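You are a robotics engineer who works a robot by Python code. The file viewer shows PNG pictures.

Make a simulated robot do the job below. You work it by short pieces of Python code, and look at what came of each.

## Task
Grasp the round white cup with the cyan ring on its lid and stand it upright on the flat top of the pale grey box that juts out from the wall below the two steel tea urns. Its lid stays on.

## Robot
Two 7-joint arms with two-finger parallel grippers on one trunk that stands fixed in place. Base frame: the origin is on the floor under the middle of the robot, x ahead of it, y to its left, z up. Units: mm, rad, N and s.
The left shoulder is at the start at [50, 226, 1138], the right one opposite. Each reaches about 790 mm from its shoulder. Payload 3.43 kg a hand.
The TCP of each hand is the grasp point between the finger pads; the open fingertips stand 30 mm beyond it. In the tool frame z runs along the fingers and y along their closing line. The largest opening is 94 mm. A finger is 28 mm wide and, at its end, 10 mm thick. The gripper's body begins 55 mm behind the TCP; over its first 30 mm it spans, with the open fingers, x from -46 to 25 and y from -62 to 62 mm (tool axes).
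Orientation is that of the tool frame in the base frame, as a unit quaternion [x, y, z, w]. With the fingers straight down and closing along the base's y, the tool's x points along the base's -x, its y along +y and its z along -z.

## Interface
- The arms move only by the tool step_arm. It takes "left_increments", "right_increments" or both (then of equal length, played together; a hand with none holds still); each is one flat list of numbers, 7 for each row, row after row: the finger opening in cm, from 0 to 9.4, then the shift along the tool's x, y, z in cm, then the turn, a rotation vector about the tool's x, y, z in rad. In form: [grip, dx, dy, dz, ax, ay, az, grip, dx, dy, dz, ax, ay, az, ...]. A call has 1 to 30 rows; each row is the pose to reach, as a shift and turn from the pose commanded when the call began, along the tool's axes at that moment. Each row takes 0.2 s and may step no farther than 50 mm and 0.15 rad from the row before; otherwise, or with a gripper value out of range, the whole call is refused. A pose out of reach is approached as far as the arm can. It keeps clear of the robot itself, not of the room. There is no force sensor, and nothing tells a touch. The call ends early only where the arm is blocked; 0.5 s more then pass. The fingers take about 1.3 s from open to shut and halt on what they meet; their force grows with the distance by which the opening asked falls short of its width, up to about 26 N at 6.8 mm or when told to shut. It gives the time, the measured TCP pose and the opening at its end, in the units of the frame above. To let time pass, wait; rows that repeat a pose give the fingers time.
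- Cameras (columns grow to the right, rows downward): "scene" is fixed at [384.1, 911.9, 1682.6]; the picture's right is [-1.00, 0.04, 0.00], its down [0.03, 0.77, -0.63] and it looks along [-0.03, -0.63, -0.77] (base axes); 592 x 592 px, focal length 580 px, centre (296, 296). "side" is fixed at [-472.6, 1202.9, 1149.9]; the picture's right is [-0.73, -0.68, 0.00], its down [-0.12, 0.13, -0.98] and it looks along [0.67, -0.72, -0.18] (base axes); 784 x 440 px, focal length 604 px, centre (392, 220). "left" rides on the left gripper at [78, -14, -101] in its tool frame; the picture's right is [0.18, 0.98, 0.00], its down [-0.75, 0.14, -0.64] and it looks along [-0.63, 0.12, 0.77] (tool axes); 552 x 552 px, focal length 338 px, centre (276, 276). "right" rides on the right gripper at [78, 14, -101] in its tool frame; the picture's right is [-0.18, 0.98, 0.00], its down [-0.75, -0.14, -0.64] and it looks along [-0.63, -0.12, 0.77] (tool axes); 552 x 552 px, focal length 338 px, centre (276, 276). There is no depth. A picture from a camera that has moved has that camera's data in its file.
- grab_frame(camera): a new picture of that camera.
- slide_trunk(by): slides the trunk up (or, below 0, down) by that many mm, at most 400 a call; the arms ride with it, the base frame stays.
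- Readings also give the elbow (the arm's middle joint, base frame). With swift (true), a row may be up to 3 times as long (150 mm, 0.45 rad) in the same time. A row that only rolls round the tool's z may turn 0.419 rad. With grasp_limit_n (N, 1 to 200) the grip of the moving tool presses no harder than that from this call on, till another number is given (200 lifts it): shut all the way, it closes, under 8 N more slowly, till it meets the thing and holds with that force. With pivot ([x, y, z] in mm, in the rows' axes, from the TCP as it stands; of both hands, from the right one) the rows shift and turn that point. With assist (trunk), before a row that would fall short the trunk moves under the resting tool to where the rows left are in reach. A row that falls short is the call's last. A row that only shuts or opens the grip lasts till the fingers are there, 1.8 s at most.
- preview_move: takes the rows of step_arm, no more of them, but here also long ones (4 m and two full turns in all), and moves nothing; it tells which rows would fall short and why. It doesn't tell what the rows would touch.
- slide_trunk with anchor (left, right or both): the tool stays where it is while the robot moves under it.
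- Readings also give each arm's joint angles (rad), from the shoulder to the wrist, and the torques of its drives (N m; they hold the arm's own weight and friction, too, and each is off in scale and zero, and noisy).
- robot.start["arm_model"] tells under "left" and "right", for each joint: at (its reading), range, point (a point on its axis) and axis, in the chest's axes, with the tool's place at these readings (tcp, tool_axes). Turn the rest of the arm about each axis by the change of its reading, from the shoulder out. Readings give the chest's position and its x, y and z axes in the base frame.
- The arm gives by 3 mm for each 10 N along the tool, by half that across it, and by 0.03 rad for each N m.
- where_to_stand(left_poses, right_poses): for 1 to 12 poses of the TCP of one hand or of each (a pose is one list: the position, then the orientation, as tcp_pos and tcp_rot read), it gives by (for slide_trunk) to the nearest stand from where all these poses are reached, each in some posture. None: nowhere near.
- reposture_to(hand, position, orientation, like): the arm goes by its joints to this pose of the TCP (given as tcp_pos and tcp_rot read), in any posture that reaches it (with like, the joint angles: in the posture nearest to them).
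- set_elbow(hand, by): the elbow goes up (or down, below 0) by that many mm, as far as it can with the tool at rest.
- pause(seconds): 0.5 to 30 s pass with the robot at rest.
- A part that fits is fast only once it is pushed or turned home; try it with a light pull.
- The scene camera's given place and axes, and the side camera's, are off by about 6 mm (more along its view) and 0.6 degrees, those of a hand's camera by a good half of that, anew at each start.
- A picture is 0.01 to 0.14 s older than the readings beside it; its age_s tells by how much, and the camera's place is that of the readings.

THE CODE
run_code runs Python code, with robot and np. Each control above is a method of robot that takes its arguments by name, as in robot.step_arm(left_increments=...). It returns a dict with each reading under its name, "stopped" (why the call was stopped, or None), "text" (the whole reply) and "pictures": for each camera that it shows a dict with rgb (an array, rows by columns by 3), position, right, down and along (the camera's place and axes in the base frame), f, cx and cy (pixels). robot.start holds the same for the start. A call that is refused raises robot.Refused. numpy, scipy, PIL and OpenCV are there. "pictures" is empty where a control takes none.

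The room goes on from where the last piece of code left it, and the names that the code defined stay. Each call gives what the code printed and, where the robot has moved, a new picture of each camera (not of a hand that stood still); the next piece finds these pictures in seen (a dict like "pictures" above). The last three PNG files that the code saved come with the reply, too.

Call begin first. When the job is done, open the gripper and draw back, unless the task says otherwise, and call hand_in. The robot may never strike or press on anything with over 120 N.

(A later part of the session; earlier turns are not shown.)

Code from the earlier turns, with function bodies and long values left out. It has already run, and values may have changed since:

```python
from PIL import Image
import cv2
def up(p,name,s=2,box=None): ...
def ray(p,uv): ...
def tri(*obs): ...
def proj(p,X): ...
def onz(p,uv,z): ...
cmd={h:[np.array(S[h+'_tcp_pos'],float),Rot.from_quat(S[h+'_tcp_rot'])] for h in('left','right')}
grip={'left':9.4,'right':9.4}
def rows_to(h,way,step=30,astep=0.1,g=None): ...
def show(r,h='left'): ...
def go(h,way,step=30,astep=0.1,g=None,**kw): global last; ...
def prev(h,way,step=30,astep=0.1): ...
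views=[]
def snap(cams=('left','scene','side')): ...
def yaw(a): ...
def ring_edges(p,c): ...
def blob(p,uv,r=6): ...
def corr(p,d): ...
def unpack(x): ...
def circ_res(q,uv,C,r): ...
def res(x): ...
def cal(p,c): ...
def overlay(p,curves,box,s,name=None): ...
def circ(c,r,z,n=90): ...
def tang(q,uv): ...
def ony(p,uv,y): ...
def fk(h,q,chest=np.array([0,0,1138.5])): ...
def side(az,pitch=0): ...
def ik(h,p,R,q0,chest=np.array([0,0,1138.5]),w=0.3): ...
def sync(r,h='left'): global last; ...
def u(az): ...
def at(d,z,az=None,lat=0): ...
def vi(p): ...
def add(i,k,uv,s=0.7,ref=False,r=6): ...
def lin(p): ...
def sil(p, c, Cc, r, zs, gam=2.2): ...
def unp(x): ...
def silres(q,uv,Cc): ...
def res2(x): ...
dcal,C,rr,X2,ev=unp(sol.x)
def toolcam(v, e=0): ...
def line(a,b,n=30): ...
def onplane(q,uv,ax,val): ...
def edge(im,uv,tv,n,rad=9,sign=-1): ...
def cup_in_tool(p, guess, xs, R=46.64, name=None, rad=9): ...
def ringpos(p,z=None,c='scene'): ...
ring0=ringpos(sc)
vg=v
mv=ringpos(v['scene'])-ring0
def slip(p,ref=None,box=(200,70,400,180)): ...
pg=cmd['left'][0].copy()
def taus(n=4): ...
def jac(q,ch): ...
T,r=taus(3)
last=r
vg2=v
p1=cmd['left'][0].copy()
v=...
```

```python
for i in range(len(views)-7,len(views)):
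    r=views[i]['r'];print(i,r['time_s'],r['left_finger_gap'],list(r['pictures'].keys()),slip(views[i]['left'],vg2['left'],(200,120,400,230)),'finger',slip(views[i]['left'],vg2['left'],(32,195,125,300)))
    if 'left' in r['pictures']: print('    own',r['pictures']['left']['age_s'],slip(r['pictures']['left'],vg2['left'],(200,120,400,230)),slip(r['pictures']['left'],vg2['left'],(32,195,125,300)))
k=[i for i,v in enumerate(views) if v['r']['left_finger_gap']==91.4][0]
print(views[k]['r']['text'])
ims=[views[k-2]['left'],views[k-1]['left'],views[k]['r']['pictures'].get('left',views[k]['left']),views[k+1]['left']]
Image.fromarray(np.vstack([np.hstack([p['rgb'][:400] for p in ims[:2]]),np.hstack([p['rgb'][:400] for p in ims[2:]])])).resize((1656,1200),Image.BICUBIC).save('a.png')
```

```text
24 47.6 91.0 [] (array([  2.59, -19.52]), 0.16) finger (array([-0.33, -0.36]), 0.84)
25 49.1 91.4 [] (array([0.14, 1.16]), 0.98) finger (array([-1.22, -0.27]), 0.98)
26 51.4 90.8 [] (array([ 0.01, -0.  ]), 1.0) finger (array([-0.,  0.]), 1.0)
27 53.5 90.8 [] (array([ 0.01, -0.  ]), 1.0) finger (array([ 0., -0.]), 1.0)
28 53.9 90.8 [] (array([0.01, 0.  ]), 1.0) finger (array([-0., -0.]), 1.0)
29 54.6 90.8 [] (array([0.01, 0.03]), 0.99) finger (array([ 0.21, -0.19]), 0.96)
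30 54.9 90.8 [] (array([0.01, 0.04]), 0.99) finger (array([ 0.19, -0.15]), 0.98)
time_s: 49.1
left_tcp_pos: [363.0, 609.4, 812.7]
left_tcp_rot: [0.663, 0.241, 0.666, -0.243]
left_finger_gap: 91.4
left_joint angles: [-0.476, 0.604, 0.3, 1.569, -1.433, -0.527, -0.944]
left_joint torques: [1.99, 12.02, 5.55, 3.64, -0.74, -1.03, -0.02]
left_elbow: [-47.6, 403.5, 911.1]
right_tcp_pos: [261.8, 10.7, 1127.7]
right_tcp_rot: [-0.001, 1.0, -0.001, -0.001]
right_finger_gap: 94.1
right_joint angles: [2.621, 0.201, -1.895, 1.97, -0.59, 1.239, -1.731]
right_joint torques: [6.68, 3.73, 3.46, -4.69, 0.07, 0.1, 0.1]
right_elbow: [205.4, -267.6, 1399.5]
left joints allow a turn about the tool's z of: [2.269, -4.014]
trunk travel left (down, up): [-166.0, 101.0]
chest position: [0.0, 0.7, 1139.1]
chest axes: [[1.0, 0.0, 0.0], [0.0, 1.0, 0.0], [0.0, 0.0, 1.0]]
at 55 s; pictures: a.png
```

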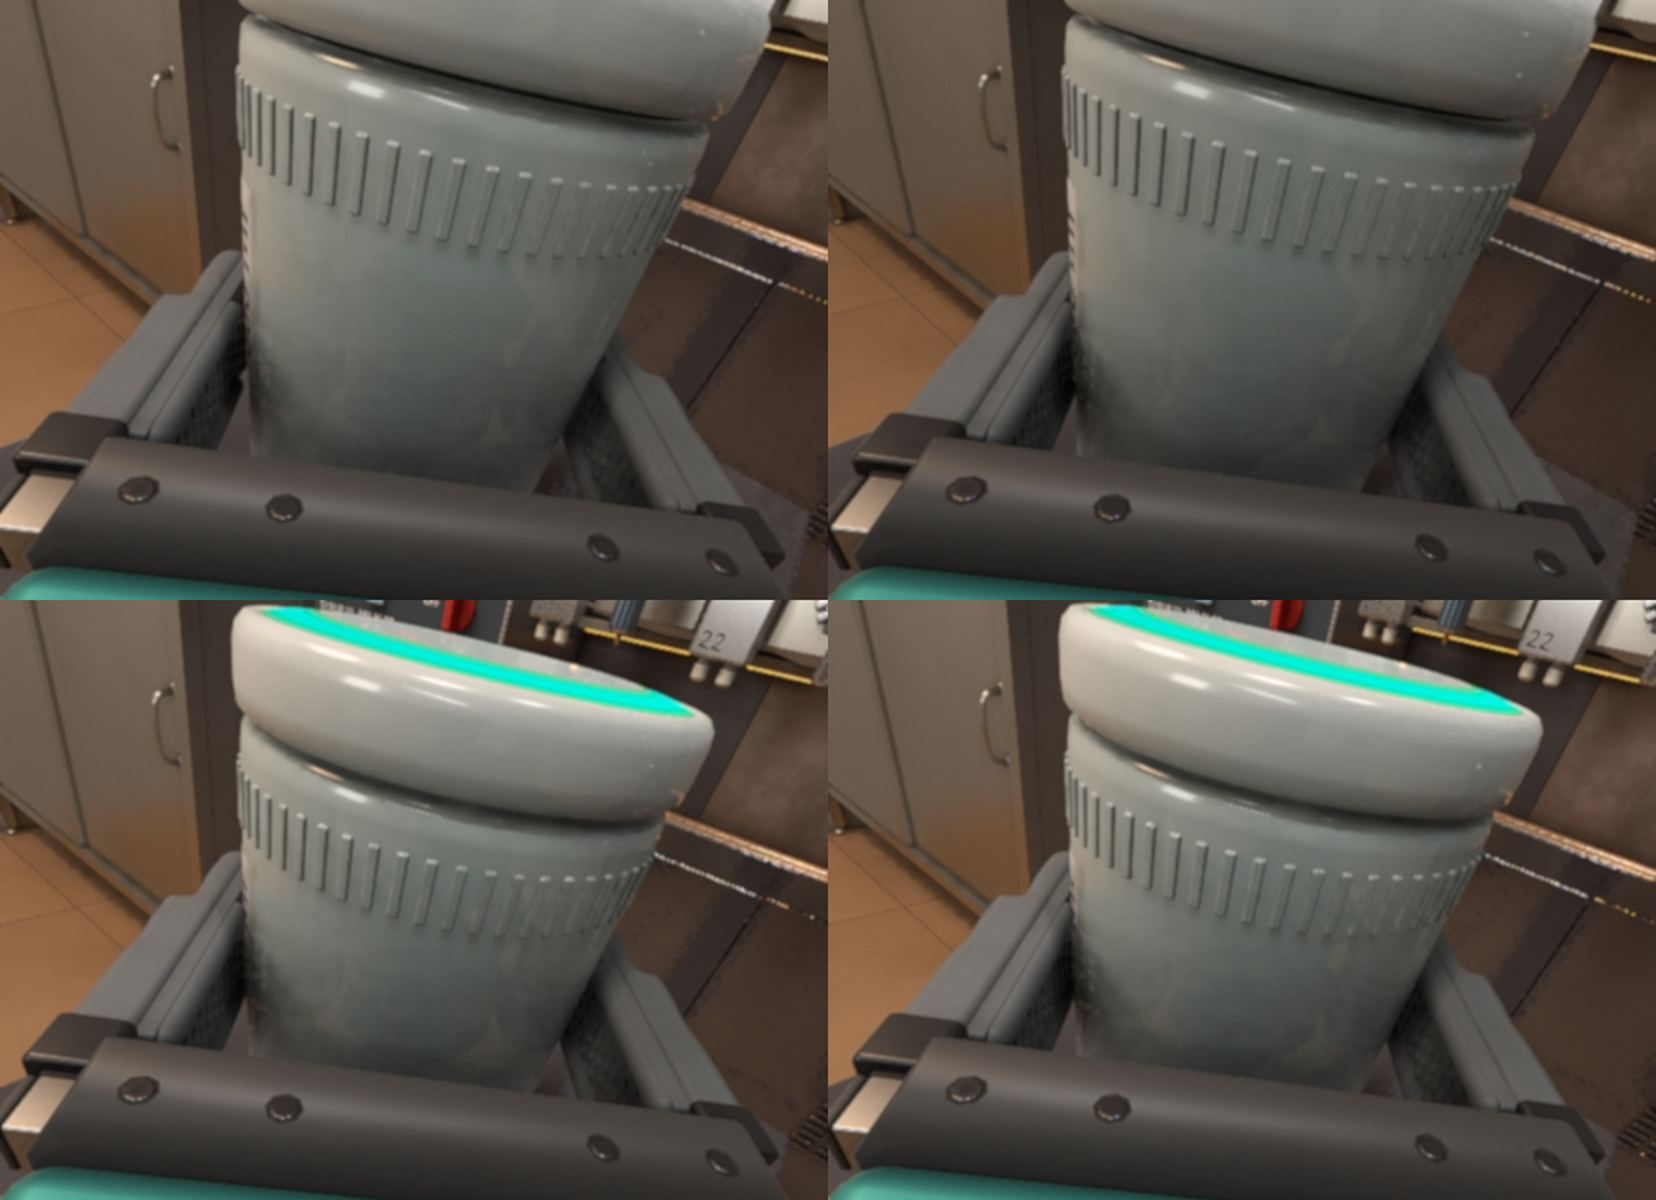

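```python
BX=(200,120,400,230)
for dz in(6,11,18):
    go('left',[(p1+[0,0,dz],None)],step=2);v=snap();s_=slip(v['left'],vg2['left'],BX);print('slip px',s_,'ring',ringpos(v['scene'])-ring0)
    if abs(s_[0][1])>2 or s_[1]<0.7: break
T,r=taus(5);print(T,r['left_finger_gap']);last=r
v=snap();print('slip px',slip(v['left'],vg2['left'],BX))
up(v['side'],'a.png',6,(200,230,360,380))
```

```text
t 55.6 stopped None left [363.2, 607.6, 816.6] [0.665, 0.241, 0.664, -0.242] gap 90.8 
  q [-0.487, 0.604, 0.314, 1.593, -1.391, -0.517, -0.986] elbow [-49.7, 403.0, 909.9] tau [2.08, 13.58, 7.2, 4.88, -0.98, -1.28, -0.06] chest [0.2, 1.0, 1139.0]
slip px (array([0.01, 0.06]), 0.99) ring [-0.307 -1.669]
t 56.4 stopped None left [363.3, 608.6, 822.8] [0.665, 0.241, 0.664, -0.243] gap 90.8 
  q [-0.494, 0.606, 0.326, 1.611, -1.361, -0.513, -1.016] elbow [-49.9, 405.2, 912.5] tau [2.02, 13.5, 7.17, 4.79, -1.03, -1.21, -0.05] chest [0.2, 1.0, 1139.0]
slip px (array([-0.  ,  0.06]), 0.98) ring [-0.186 -3.107]
t 57.5 stopped None left [362.4, 608.2, 829.2] [0.664, 0.243, 0.664, -0.243] gap 90.8 
  q [-0.51, 0.609, 0.342, 1.641, -1.316, -0.511, -1.058] elbow [-53.7, 404.3, 914.0] tau [2.12, 13.13, 7.25, 4.81, -1.1, -1.29, -0.05] chest [0.2, 1.0, 1139.0]
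slip px (array([-0.  ,  0.06]), 0.98) ring [-1.165 -6.415]
[[ 2.75 12.92  7.17  4.81 -1.08 -1.22 -0.05]
 [ 2.43 12.89  7.24  4.85 -1.08 -1.21 -0.05]
 [ 2.38 12.83  7.22  4.81 -1.08 -1.22 -0.05]
 [ 2.37 12.89  7.24  4.82 -1.08 -1.21 -0.05]
 [ 2.43 12.98  7.22  4.78 -1.08 -1.2  -0.05]] 90.8
slip px (array([-0.  ,  0.06]), 0.98)
at 60 s; pictures: scene, left, side, a.png
```

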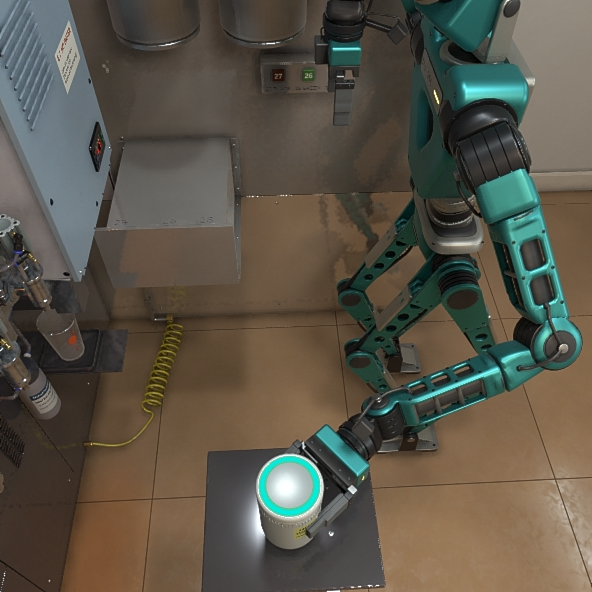

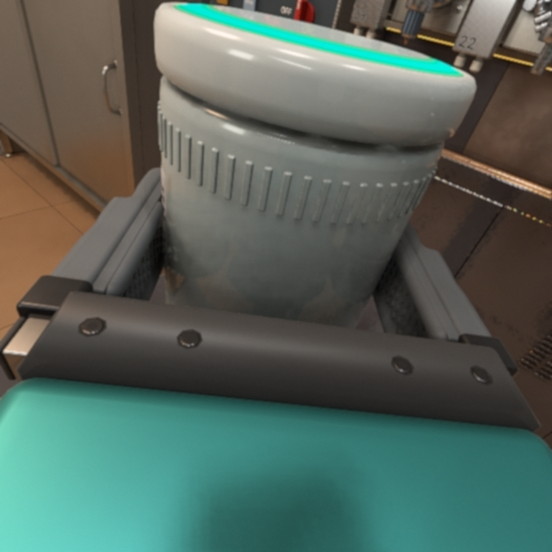

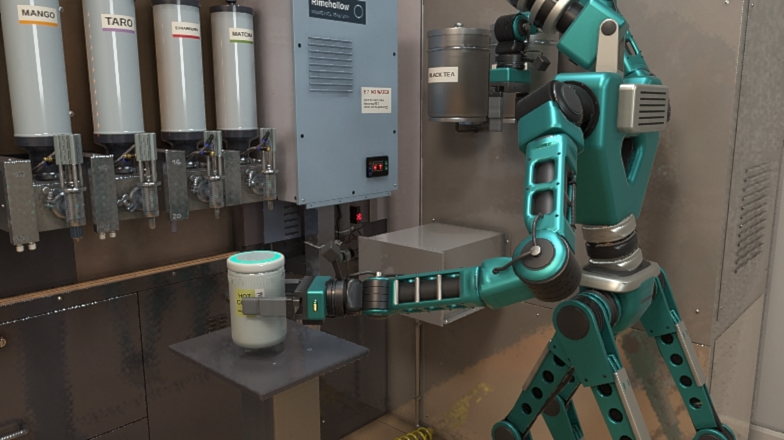

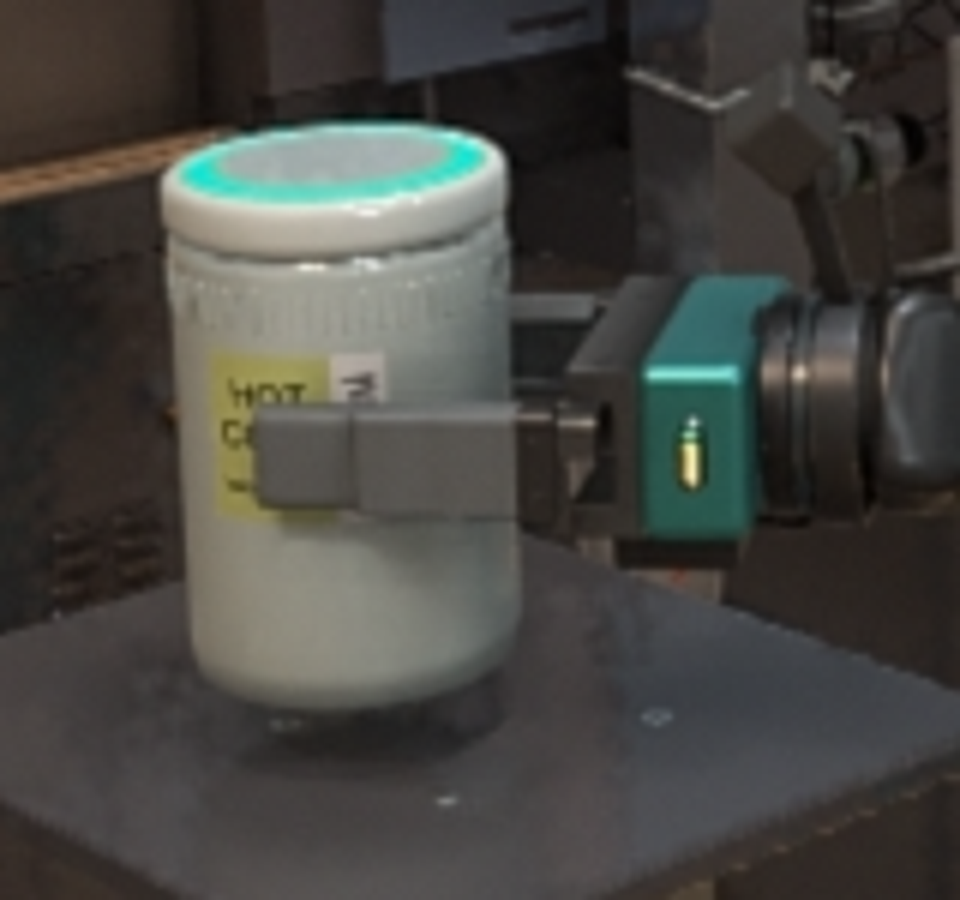

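```python
def chk():
    v=snap();s_=slip(v['left'],vg2['left'],BX);print('slip px',s_);return abs(s_[0][1])<2 and s_[1]>0.6
go('left',[(p1+[0,0,30],None),(p1+[0,0,12],None),(p1+[15,-15,25],None),(p1+[0,0,14],None),(p1+[0,0,25],None)],step=14)
ok=chk()
if ok:
    go('left',[(p1+[0,0,45],None)],step=5);ok=chk()
if ok:
    go('left',[(p1+[0,0,72],None)],step=6);ok=chk()
PL=np.array([615,-175,0.])-22*u(-45)
path=[((430,500,885),side(25)),((490,330,885),side(0)),((520,140,885),side(-25)),((545,10,885),side(-40)),((PL[0],PL[1],885),side(-45)),((PL[0],PL[1],848),side(-45))]
prev('left',path,step=50,astep=0.15)
```

```text
t 62.0 stopped None left [363.4, 608.6, 836.6] [0.665, 0.242, 0.664, -0.242] gap 90.8 
  q [-0.513, 0.609, 0.358, 1.662, -1.276, -0.503, -1.101] elbow [-55.8, 405.3, 915.9] tau [2.33, 13.26, 7.38, 4.84, -1.12, -1.17, -0.05] chest [0.2, 0.9, 1139.0]
slip px (array([-0.02,  0.05]), 0.99)
t 63.0 stopped None left [362.3, 607.1, 857.1] [0.665, 0.241, 0.664, -0.242] gap 90.8 
  q [-0.55, 0.637, 0.387, 1.728, -1.157, -0.515, -1.196] elbow [-63.5, 412.3, 922.5] tau [2.14, 12.7, 7.58, 4.57, -1.3, -0.89, -0.01] chest [0.1, 0.9, 1139.0]
slip px (array([-0.01,  0.07]), 0.99)
t 64.4 stopped None left [363.4, 608.0, 884.0] [0.665, 0.242, 0.664, -0.242] gap 90.8 
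  q [-0.606, 0.689, 0.426, 1.808, -1.005, -0.553, -1.297] elbow [-65.5, 422.2, 938.3] tau [2.07, 12.75, 8.06, 4.56, -1.4, -0.8, -0.03] chest [0.2, 1.0, 1139.0]
slip px (array([-0.02,  0.09]), 0.98)
every row is in reach
at 64 s; pictures: scene, left, side
```

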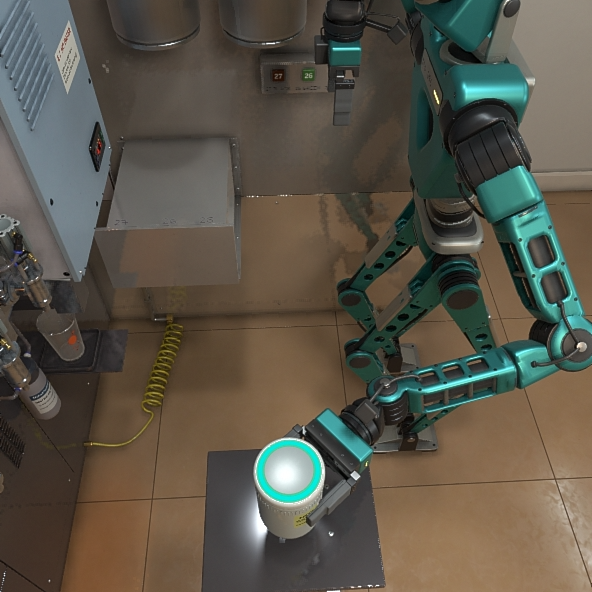

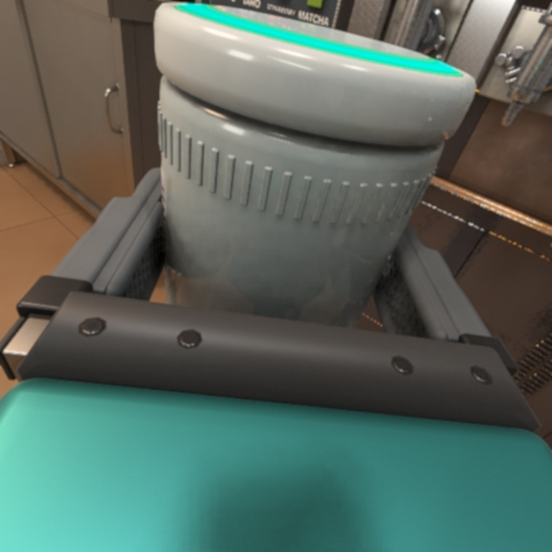

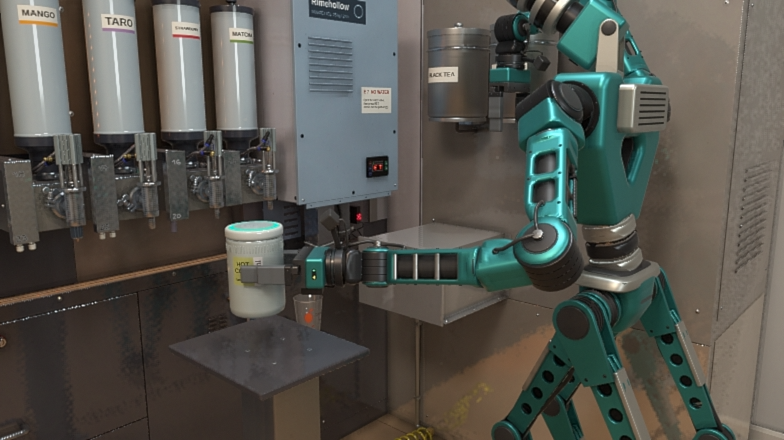

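```python
go('left',path[:2],step=16,astep=0.04);ok=chk()
if ok:
    go('left',[path[2],((535,60,885),side(-35))],step=16,astep=0.04);ok=chk()
v=views[-1];up(v['side'],'a.png',5,(300,130,540,340))
```

```text
t 68.8 stopped None left [489.4, 329.0, 885.4] [0.708, 0.0, 0.707, 0.002] gap 90.8 
  q [-0.209, 0.73, -0.178, 1.941, -1.005, -0.372, -1.48] elbow [22.4, 422.0, 911.6] tau [6.64, 9.14, 6.54, 5.07, -0.89, -0.2, -0.03] chest [0.1, 0.9, 1139.0]
slip px (array([ 0.29, -0.7 ]), 0.63)
t 73.1 stopped None left [535.9, 60.6, 885.2] [0.675, -0.214, 0.674, 0.212] gap 90.8 
  q [0.387, 0.543, -0.841, 1.724, -0.826, -0.18, -1.677] elbow [164.6, 368.9, 897.2] tau [9.89, 0.54, 6.91, 5.33, -0.62, 0.28, -0.06] chest [0.2, 0.8, 1139.0]
slip px (array([ 0.44, -0.47]), 0.58)
at 73 s; pictures: scene, left, side, a.png
```

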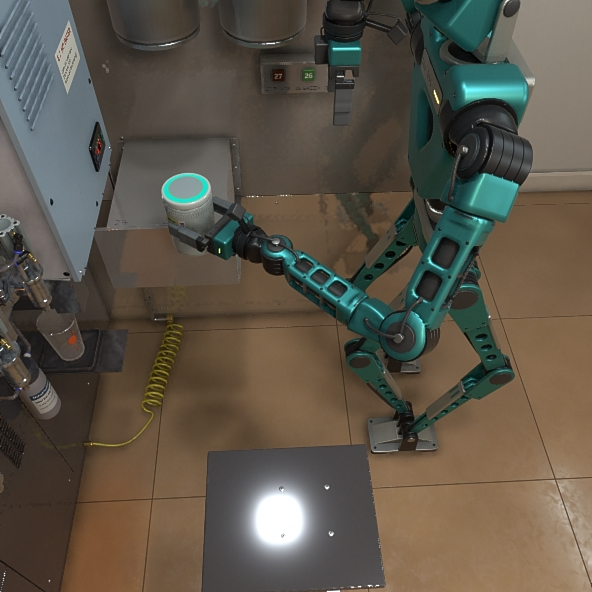

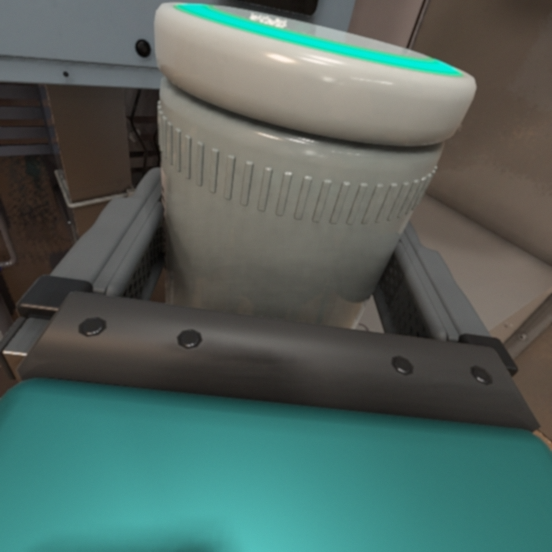

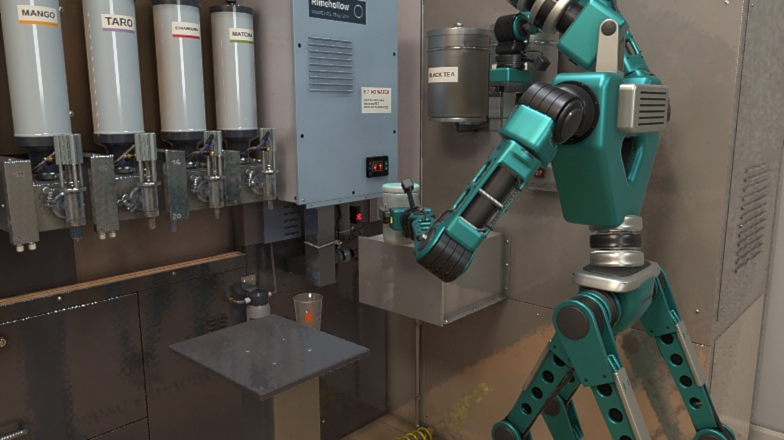

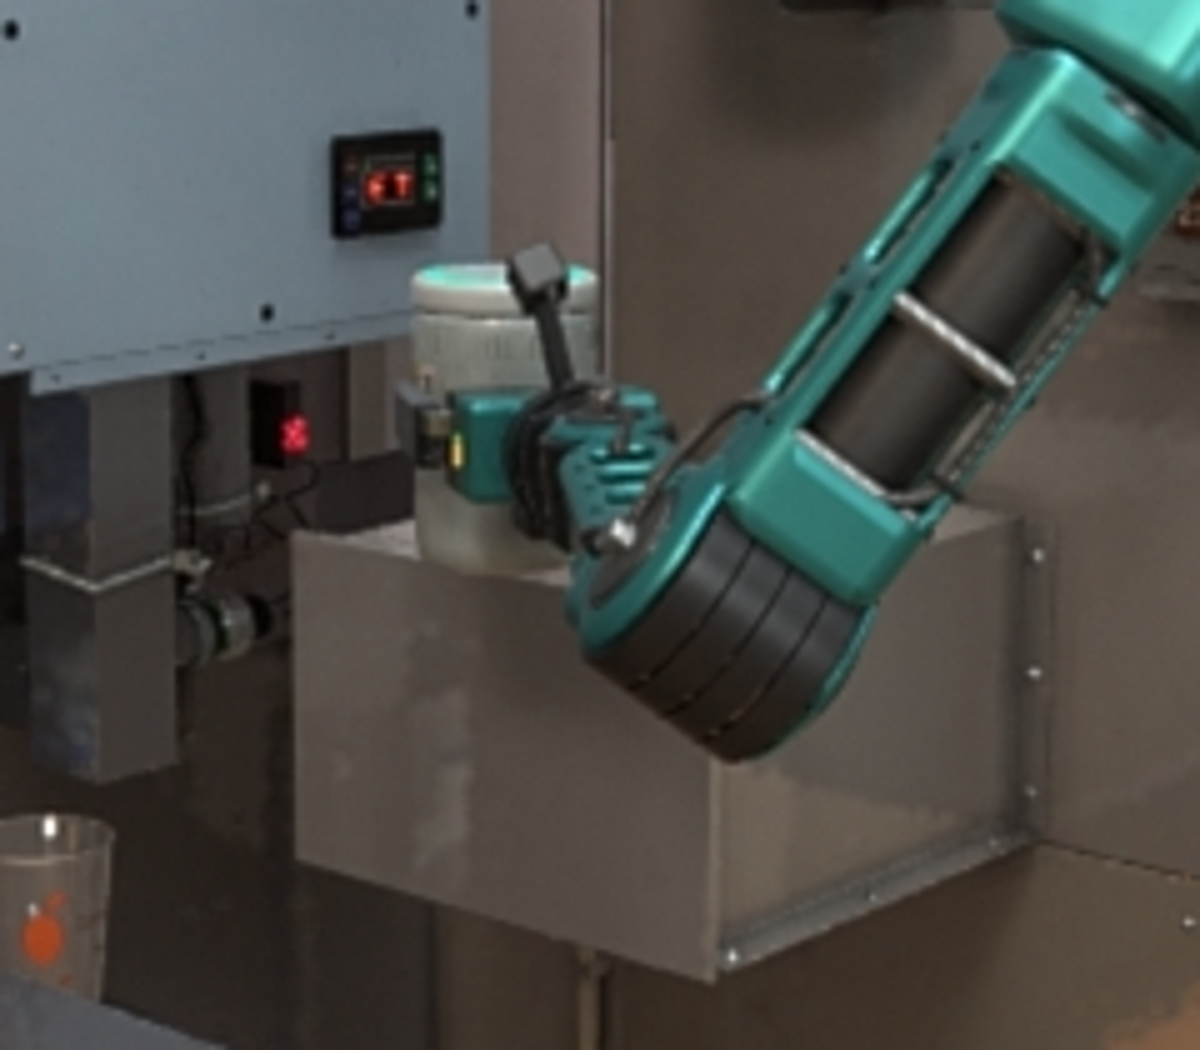

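```python
go('left',[path[4]],step=14,astep=0.04);chk()
go('left',[((PL[0],PL[1],866),side(-45))],step=4);chk()
T,r=taus(2);last=r;print(T)
Jz=jac(last['left_joint angles'],np.array(last['chest position']))[2];print(Jz)
v=views[-1];up(v['scene'],'a.png',5,(80,90,300,290))
```

```text
t 77.0 stopped None left [599.4, -158.4, 884.3] [0.653, -0.272, 0.652, 0.271] gap 90.8 
  q [0.642, -0.162, -0.766, 0.969, -1.021, 0.073, -1.794] elbow [241.9, 163.0, 908.3] tau [13.37, -7.99, 3.41, 6.91, 0.16, 0.32, -0.05] chest [0.3, 0.7, 1139.0]
slip px (array([ 0.57, -0.37]), 0.58)
t 78.8 stopped None left [600.4, -160.2, 867.4] [0.654, -0.27, 0.653, 0.27] gap 90.8 
  q [0.59, -0.237, -0.613, 0.894, -1.049, 0.175, -1.936] elbow [225.5, 144.7, 903.9] tau [13.55, -8.36, 1.86, 6.82, 0.3, 0.6, -0.02] chest [0.3, 0.6, 1139.0]
slip px (array([ 0.59, -0.4 ]), 0.58)
[[13.2  -8.74  2.07  6.81  0.33  0.71 -0.05]
 [13.19 -9.05  2.11  6.78  0.31  0.72 -0.05]]
[ 0.565 -0.333  0.084  0.495  0.034  0.076 -0.   ]
at 80 s; pictures: scene, left, side, a.png
```

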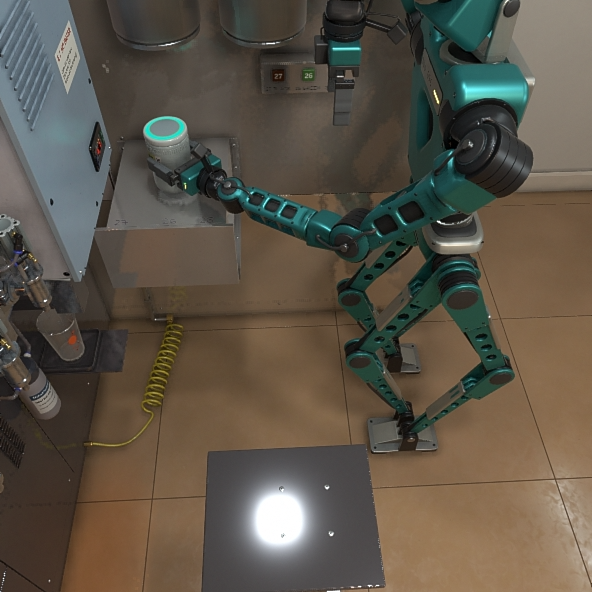

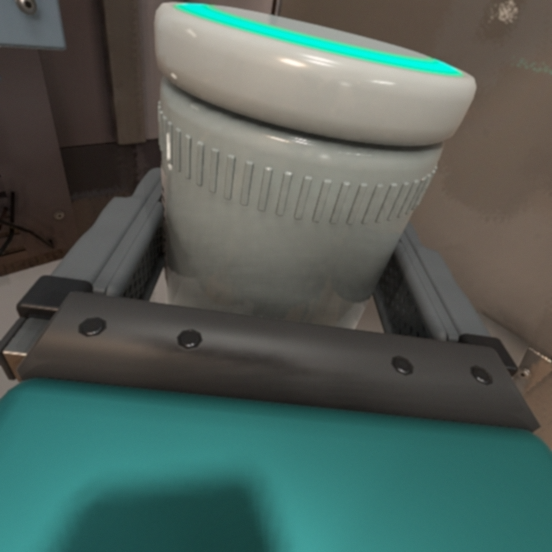

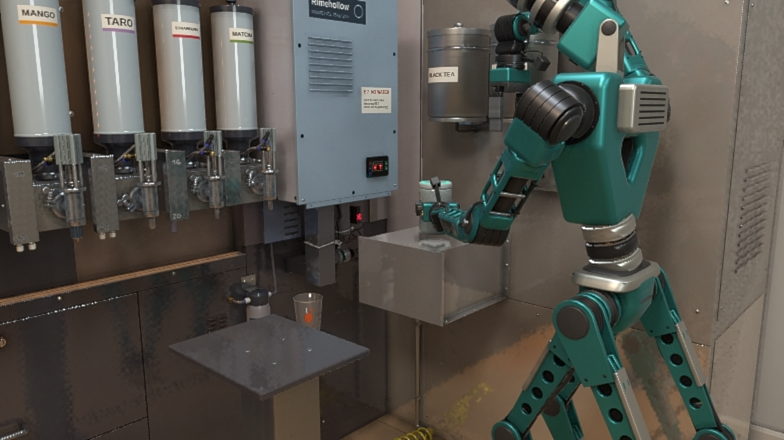

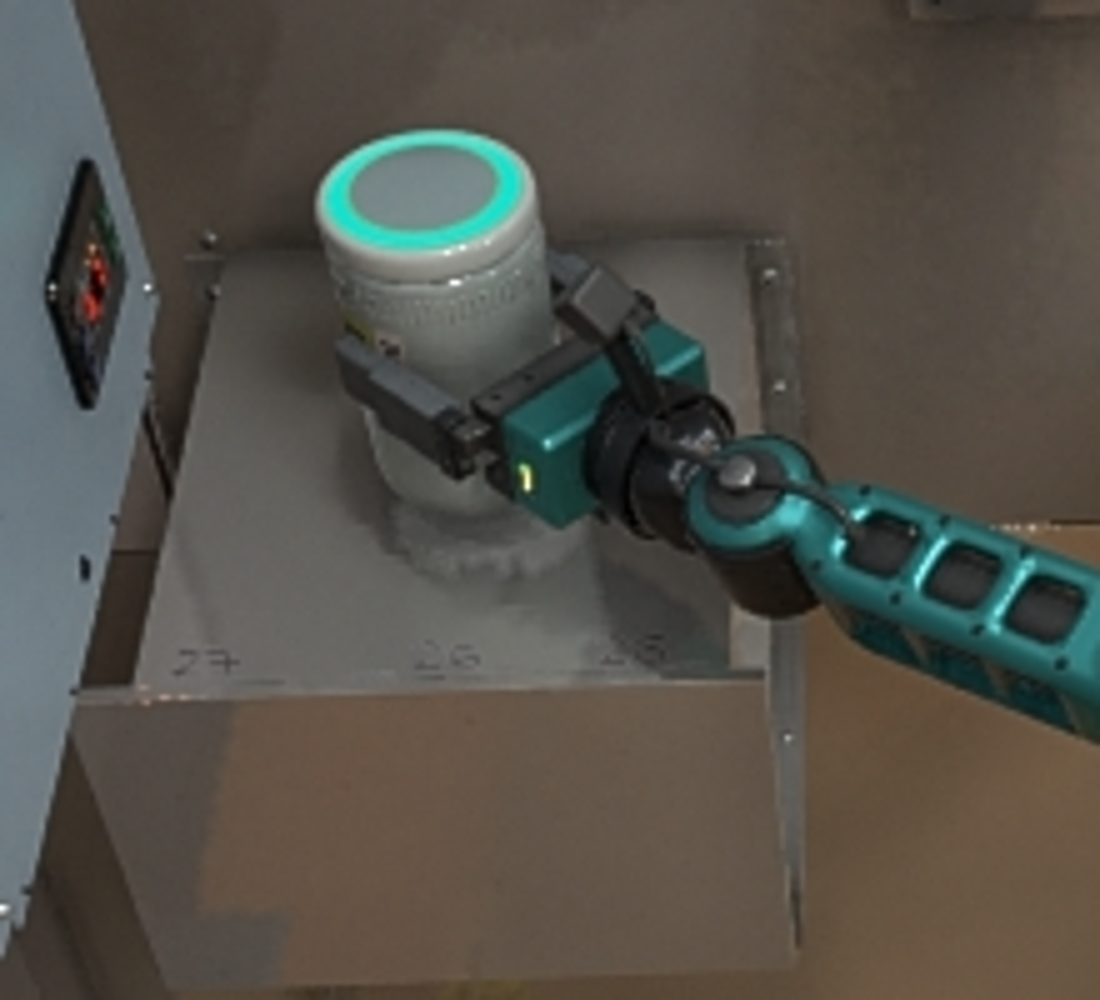

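```python
Tref=T.mean(0);z=866.
while z>843:
    z-=1.5
    rows,p,R=rows_to('left',[((PL[0],PL[1],z),side(-45))],2)
    r=robot.step_arm(left_increments=[float(x) for row in rows*2 for x in row]);cmd['left']=[p,R];last=r
    t=np.array(r['left_joint torques']);F=Jz@(t-Tref)/(Jz@Jz)
    print(z,r['left_tcp_pos'],r['left_tcp_rot'],r['left_finger_gap'],t,'dF',round(F,1),r['stopped'])
    if F<-4.0 or r['stopped']: break
T,r=taus(2);last=r;print(T,(T-Tref)@Jz/(Jz@Jz));show(r)
chk();v=views[-1];up(v['scene'],'a.png',5,(80,90,300,290));up(v['side'],'b.png',7,(350,160,510,290))
```

```text
864.5 [599.0, -159.4, 864.9] [0.654, -0.27, 0.653, 0.27] 90.8 [12.88 -8.56  2.01  7.01  0.29  0.73 -0.05] dF -0.3 None
863.0 [599.2, -158.2, 862.2] [0.654, -0.271, 0.653, 0.269] 90.8 [13.03 -9.58  1.78  6.88  0.33  0.66 -0.01] dF 0.2 None
861.5 [599.6, -158.8, 862.0] [0.654, -0.27, 0.653, 0.27] 90.8 [13.61 -9.47  1.79  6.6   0.39  0.78 -0.03] dF 0.5 None
860.0 [600.3, -160.2, 861.5] [0.654, -0.271, 0.653, 0.271] 90.8 [12.88 -8.95  1.56  6.85  0.38  0.74 -0.02] dF -0.3 None
858.5 [600.0, -160.4, 860.5] [0.654, -0.271, 0.652, 0.271] 90.8 [12.83 -9.81  1.78  6.86  0.43  0.86 -0.06] dF 0.2 None
857.0 [600.0, -159.5, 856.4] [0.654, -0.271, 0.653, 0.27] 90.8 [12.91 -9.57  1.38  6.95  0.41  0.79 -0.01] dF 0.1 None
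855.5 [600.2, -160.3, 855.5] [0.654, -0.271, 0.653, 0.27] 90.8 [13.61 -9.87  1.52  6.73  0.47  0.94 -0.05] dF 0.7 None
854.0 [599.0, -161.0, 854.0] [0.653, -0.272, 0.652, 0.272] 90.8 [12.76 -8.87  1.63  7.04  0.39  0.88 -0.08] dF -0.2 None
852.5 [598.8, -159.1, 853.1] [0.654, -0.271, 0.653, 0.27] 90.8 [13.29 -8.82  1.16  6.98  0.37  0.82 -0.03] dF 0.1 None
851.0 [600.8, -158.4, 852.8] [0.654, -0.271, 0.652, 0.27] 90.8 [ 12.56 -10.16   1.37   6.86   0.44   0.91  -0.06] dF 0.1 None
849.5 [600.7, -158.5, 852.5] [0.652, -0.27, 0.655, 0.27] 90.8 [11.22 -9.42  0.9   5.57  0.4   0.85 -0.03] dF -2.4 None
848.0 [600.6, -158.5, 852.4] [0.651, -0.271, 0.655, 0.271] 90.8 [ 9.81 -7.59  0.2   4.59  0.04  0.45  0.  ] dF -5.3 None
[[10.03 -7.39  0.02  3.9   0.16  0.41  0.12]
 [ 9.09 -7.31  0.66  4.44  0.    0.4  -0.12]] [-5.694 -6.047]
t 87.6 stopped None left [600.6, -158.5, 852.4] [0.652, -0.27, 0.655, 0.271] gap 90.8 
  q [0.565, -0.297, -0.485, 0.819, -1.04, 0.26, -2.084] elbow [217.0, 131.2, 906.2] tau [9.09, -7.31, 0.66, 4.44, 0.0, 0.4, -0.12] chest [-0.2, 0.8, 1139.0]
slip px (array([ 0.52, -0.6 ]), 0.58)
at 88 s; pictures: scene, left, side, a.png, b.png
```

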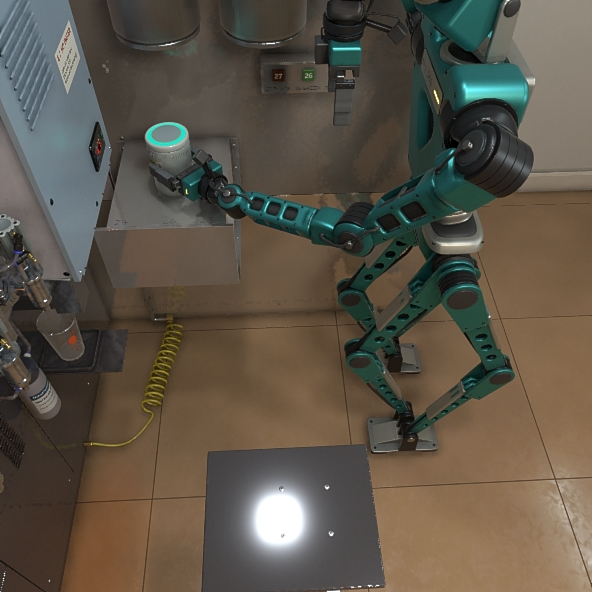

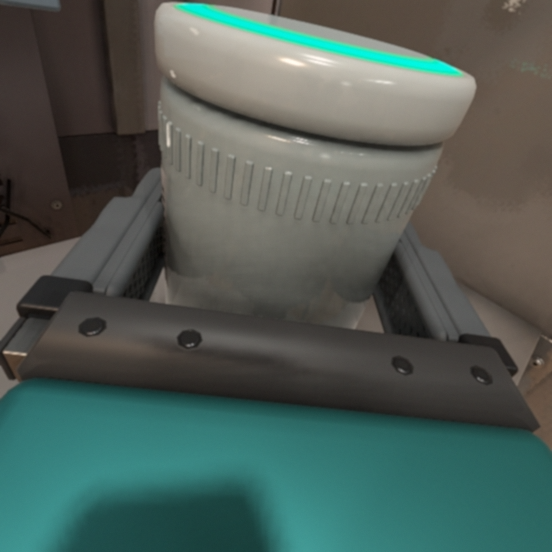

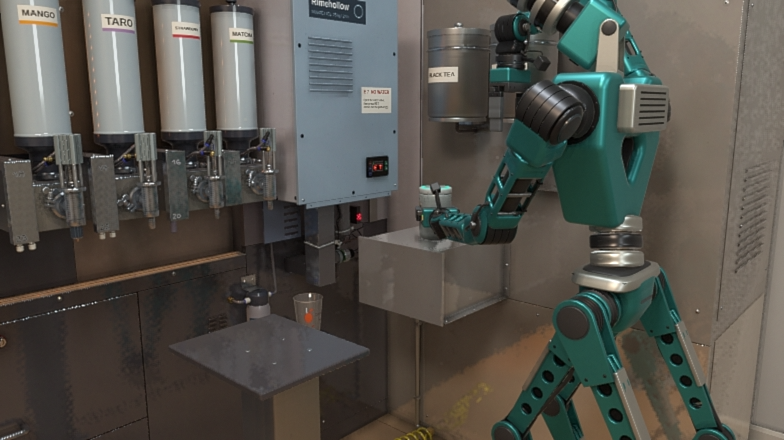

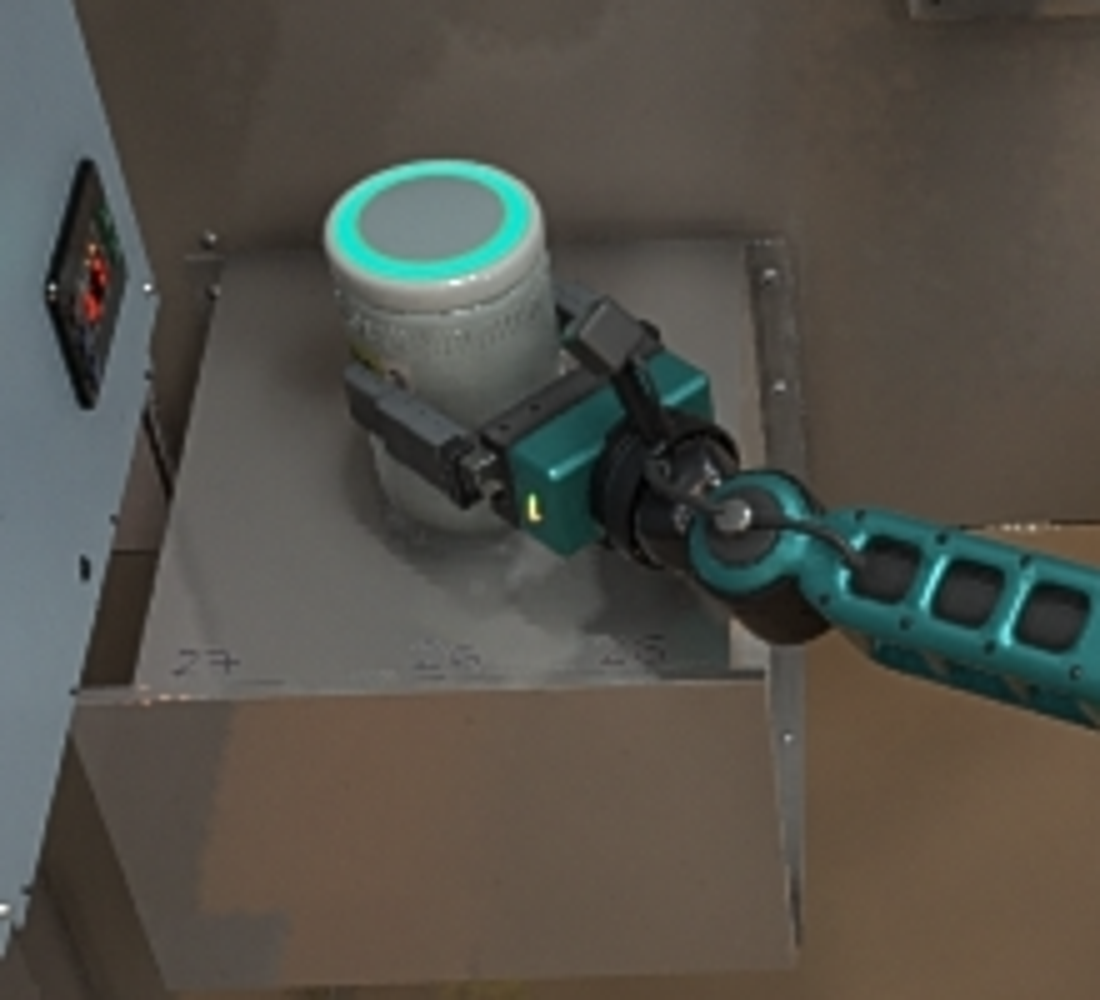

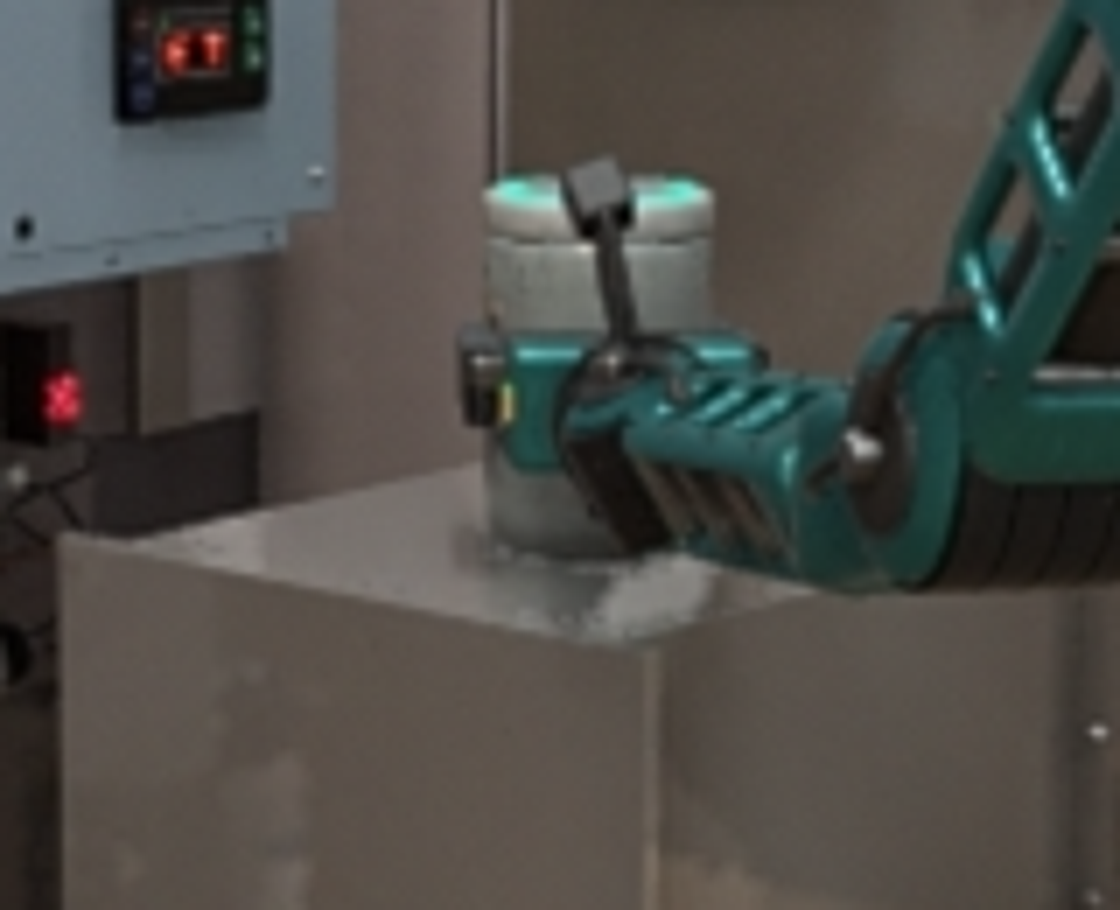

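```python
ZT=C[2]+40
go('left',[((PL[0]+0.4,PL[1]+0.4,849.5),side(-45))],step=2)
ringA=ringpos(snap()['scene'],ZT);print(ringA)
r=robot.step_arm(left_increments=[9.4,0,0,0,0,0,0]*3);grip['left']=9.4;last=r;show(r)
r=robot.pause(seconds=0.8);last=r;show(r)
v=snap();print('ring moved',ringpos(v['scene'],ZT)-ringA)
c,h=cup_in_tool(v['left'],(-0.6,22),np.arange(17,24,1.5),name='a.png',rad=3)
```

```text
t 87.9 stopped None left [600.6, -158.6, 852.4] [0.652, -0.27, 0.655, 0.271] gap 90.8 
  q [0.565, -0.295, -0.487, 0.82, -1.042, 0.258, -2.082] elbow [216.6, 128.2, 906.9] tau [9.91, -7.4, 0.55, 4.84, 0.03, 0.33, -0.01] chest [-0.1, 0.8, 1139.0]
[ 615.383 -174.27 ]
t 89.3 stopped None left [599.2, -159.1, 850.5] [0.654, -0.27, 0.652, 0.272] gap 94.1 
  q [0.567, -0.291, -0.496, 0.819, -1.042, 0.253, -2.068] elbow [220.3, 129.4, 901.5] tau [10.99, -8.23, 1.34, 5.64, 0.25, 0.67, -0.08] chest [0.0, 0.7, 1139.0]
t 90.1 stopped None left [599.2, -159.2, 850.7] [0.655, -0.269, 0.652, 0.272] gap 94.1 
  q [0.567, -0.293, -0.494, 0.819, -1.042, 0.253, -2.068] elbow [219.9, 128.9, 906.0] tau [11.36, -8.5, 0.96, 5.36, 0.26, 0.54, -0.05] chest [0.0, 0.7, 1139.0]
ring moved [0.037 0.015]
   side 1 [17, 18, 20, 21, 23] [-0.8, -0.3, 0.0, 0.1, 0.1]
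   side -1 [17, 18, 20, 21, 23] [-0.0, 0.1, 0.0, 0.0, -0.0]
  cup axis in tool (y,z) [-0.65 22.07]  half angle 0.3816
at 90 s; pictures: scene, left, side, a.png
```

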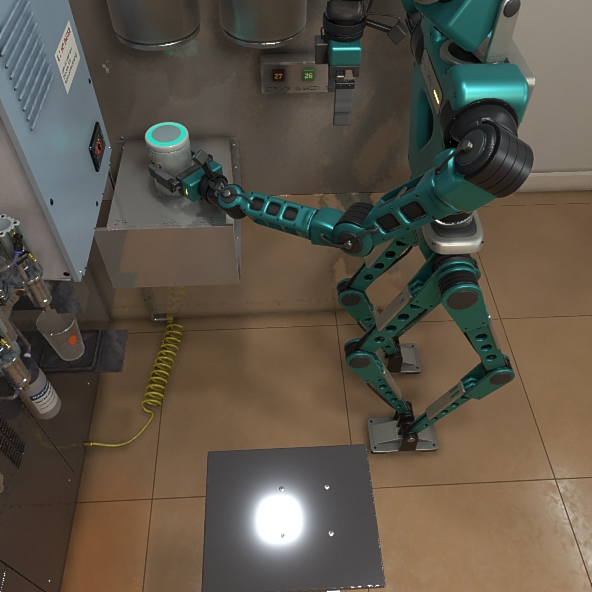

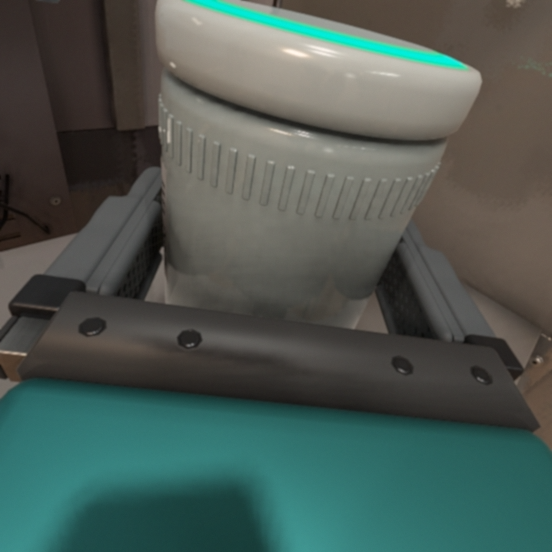

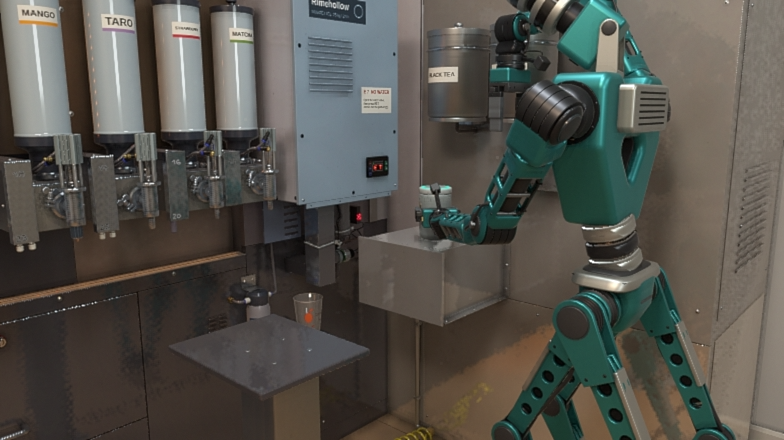

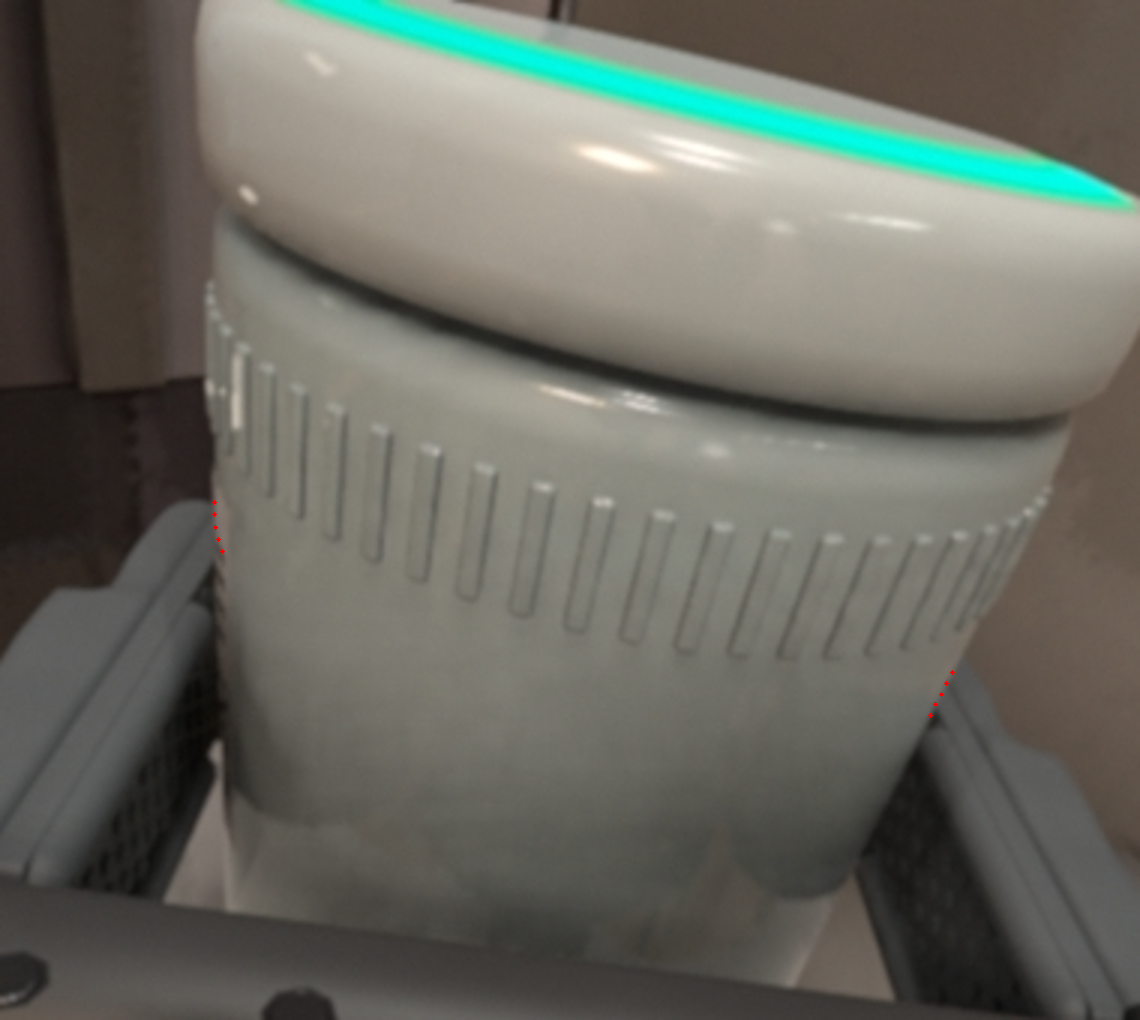

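```python
pr=cmd['left'][0].copy();ok=True
for d,st in((6,1.5),(16,2),(40,4),(110,10)):
    go('left',[(pr-d*u(-45),side(-45))],step=st);v=snap();mv=ringpos(v['scene'],ZT)-ringA;print('ring moved',mv)
    if np.linalg.norm(mv)>3: ok=False;break
if ok:
    go('left',[(pr-170*u(-45)+[0,0,25],side(-45))],step=15);v=snap()
```

```text
t 91.4 stopped None left [594.7, -154.6, 849.4] [0.655, -0.269, 0.652, 0.272] gap 94.1 
  q [0.552, -0.265, -0.531, 0.864, -1.047, 0.234, -2.028] elbow [220.1, 137.3, 896.1] tau [10.89, -7.55, 1.2, 5.49, 0.2, 0.5, -0.06] chest [0.0, 0.7, 1139.0]
ring moved [0.021 0.075]
t 92.7 stopped None left [588.4, -146.7, 850.0] [0.655, -0.27, 0.652, 0.272] gap 94.1 
  q [0.525, -0.215, -0.59, 0.941, -1.054, 0.199, -1.965] elbow [213.2, 149.4, 891.2] tau [10.76, -7.62, 1.58, 5.27, 0.19, 0.48, -0.05] chest [0.0, 0.7, 1139.0]
ring moved [0.049 0.045]
t 94.4 stopped None left [571.8, -130.5, 849.2] [0.655, -0.269, 0.653, 0.271] gap 94.1 
  q [0.485, -0.103, -0.703, 1.094, -1.052, 0.122, -1.854] elbow [202.2, 180.4, 878.0] tau [10.15, -6.74, 2.61, 5.22, 0.11, 0.39, -0.07] chest [-0.1, 0.8, 1139.0]
ring moved [0.026 0.055]
t 96.2 stopped None left [521.2, -82.4, 849.7] [0.654, -0.269, 0.652, 0.272] gap 94.1 
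  q [0.407, 0.175, -0.887, 1.438, -0.997, -0.038, -1.721] elbow [179.5, 266.1, 865.5] tau [8.65, -4.04, 4.29, 4.71, -0.26, 0.23, -0.08] chest [-0.1, 0.7, 1139.0]
ring moved [0.011 0.055]
t 97.6 stopped None left [478.7, -38.6, 873.6] [0.655, -0.269, 0.653, 0.27] gap 94.1 
  q [0.405, 0.421, -1.007, 1.74, -0.815, -0.199, -1.765] elbow [171.1, 333.3, 881.7] tau [7.73, -1.24, 5.34, 4.39, -0.46, 0.28, -0.01] chest [0.9, 0.4, 1138.3]
at 98 s; pictures: scene, left, side
```

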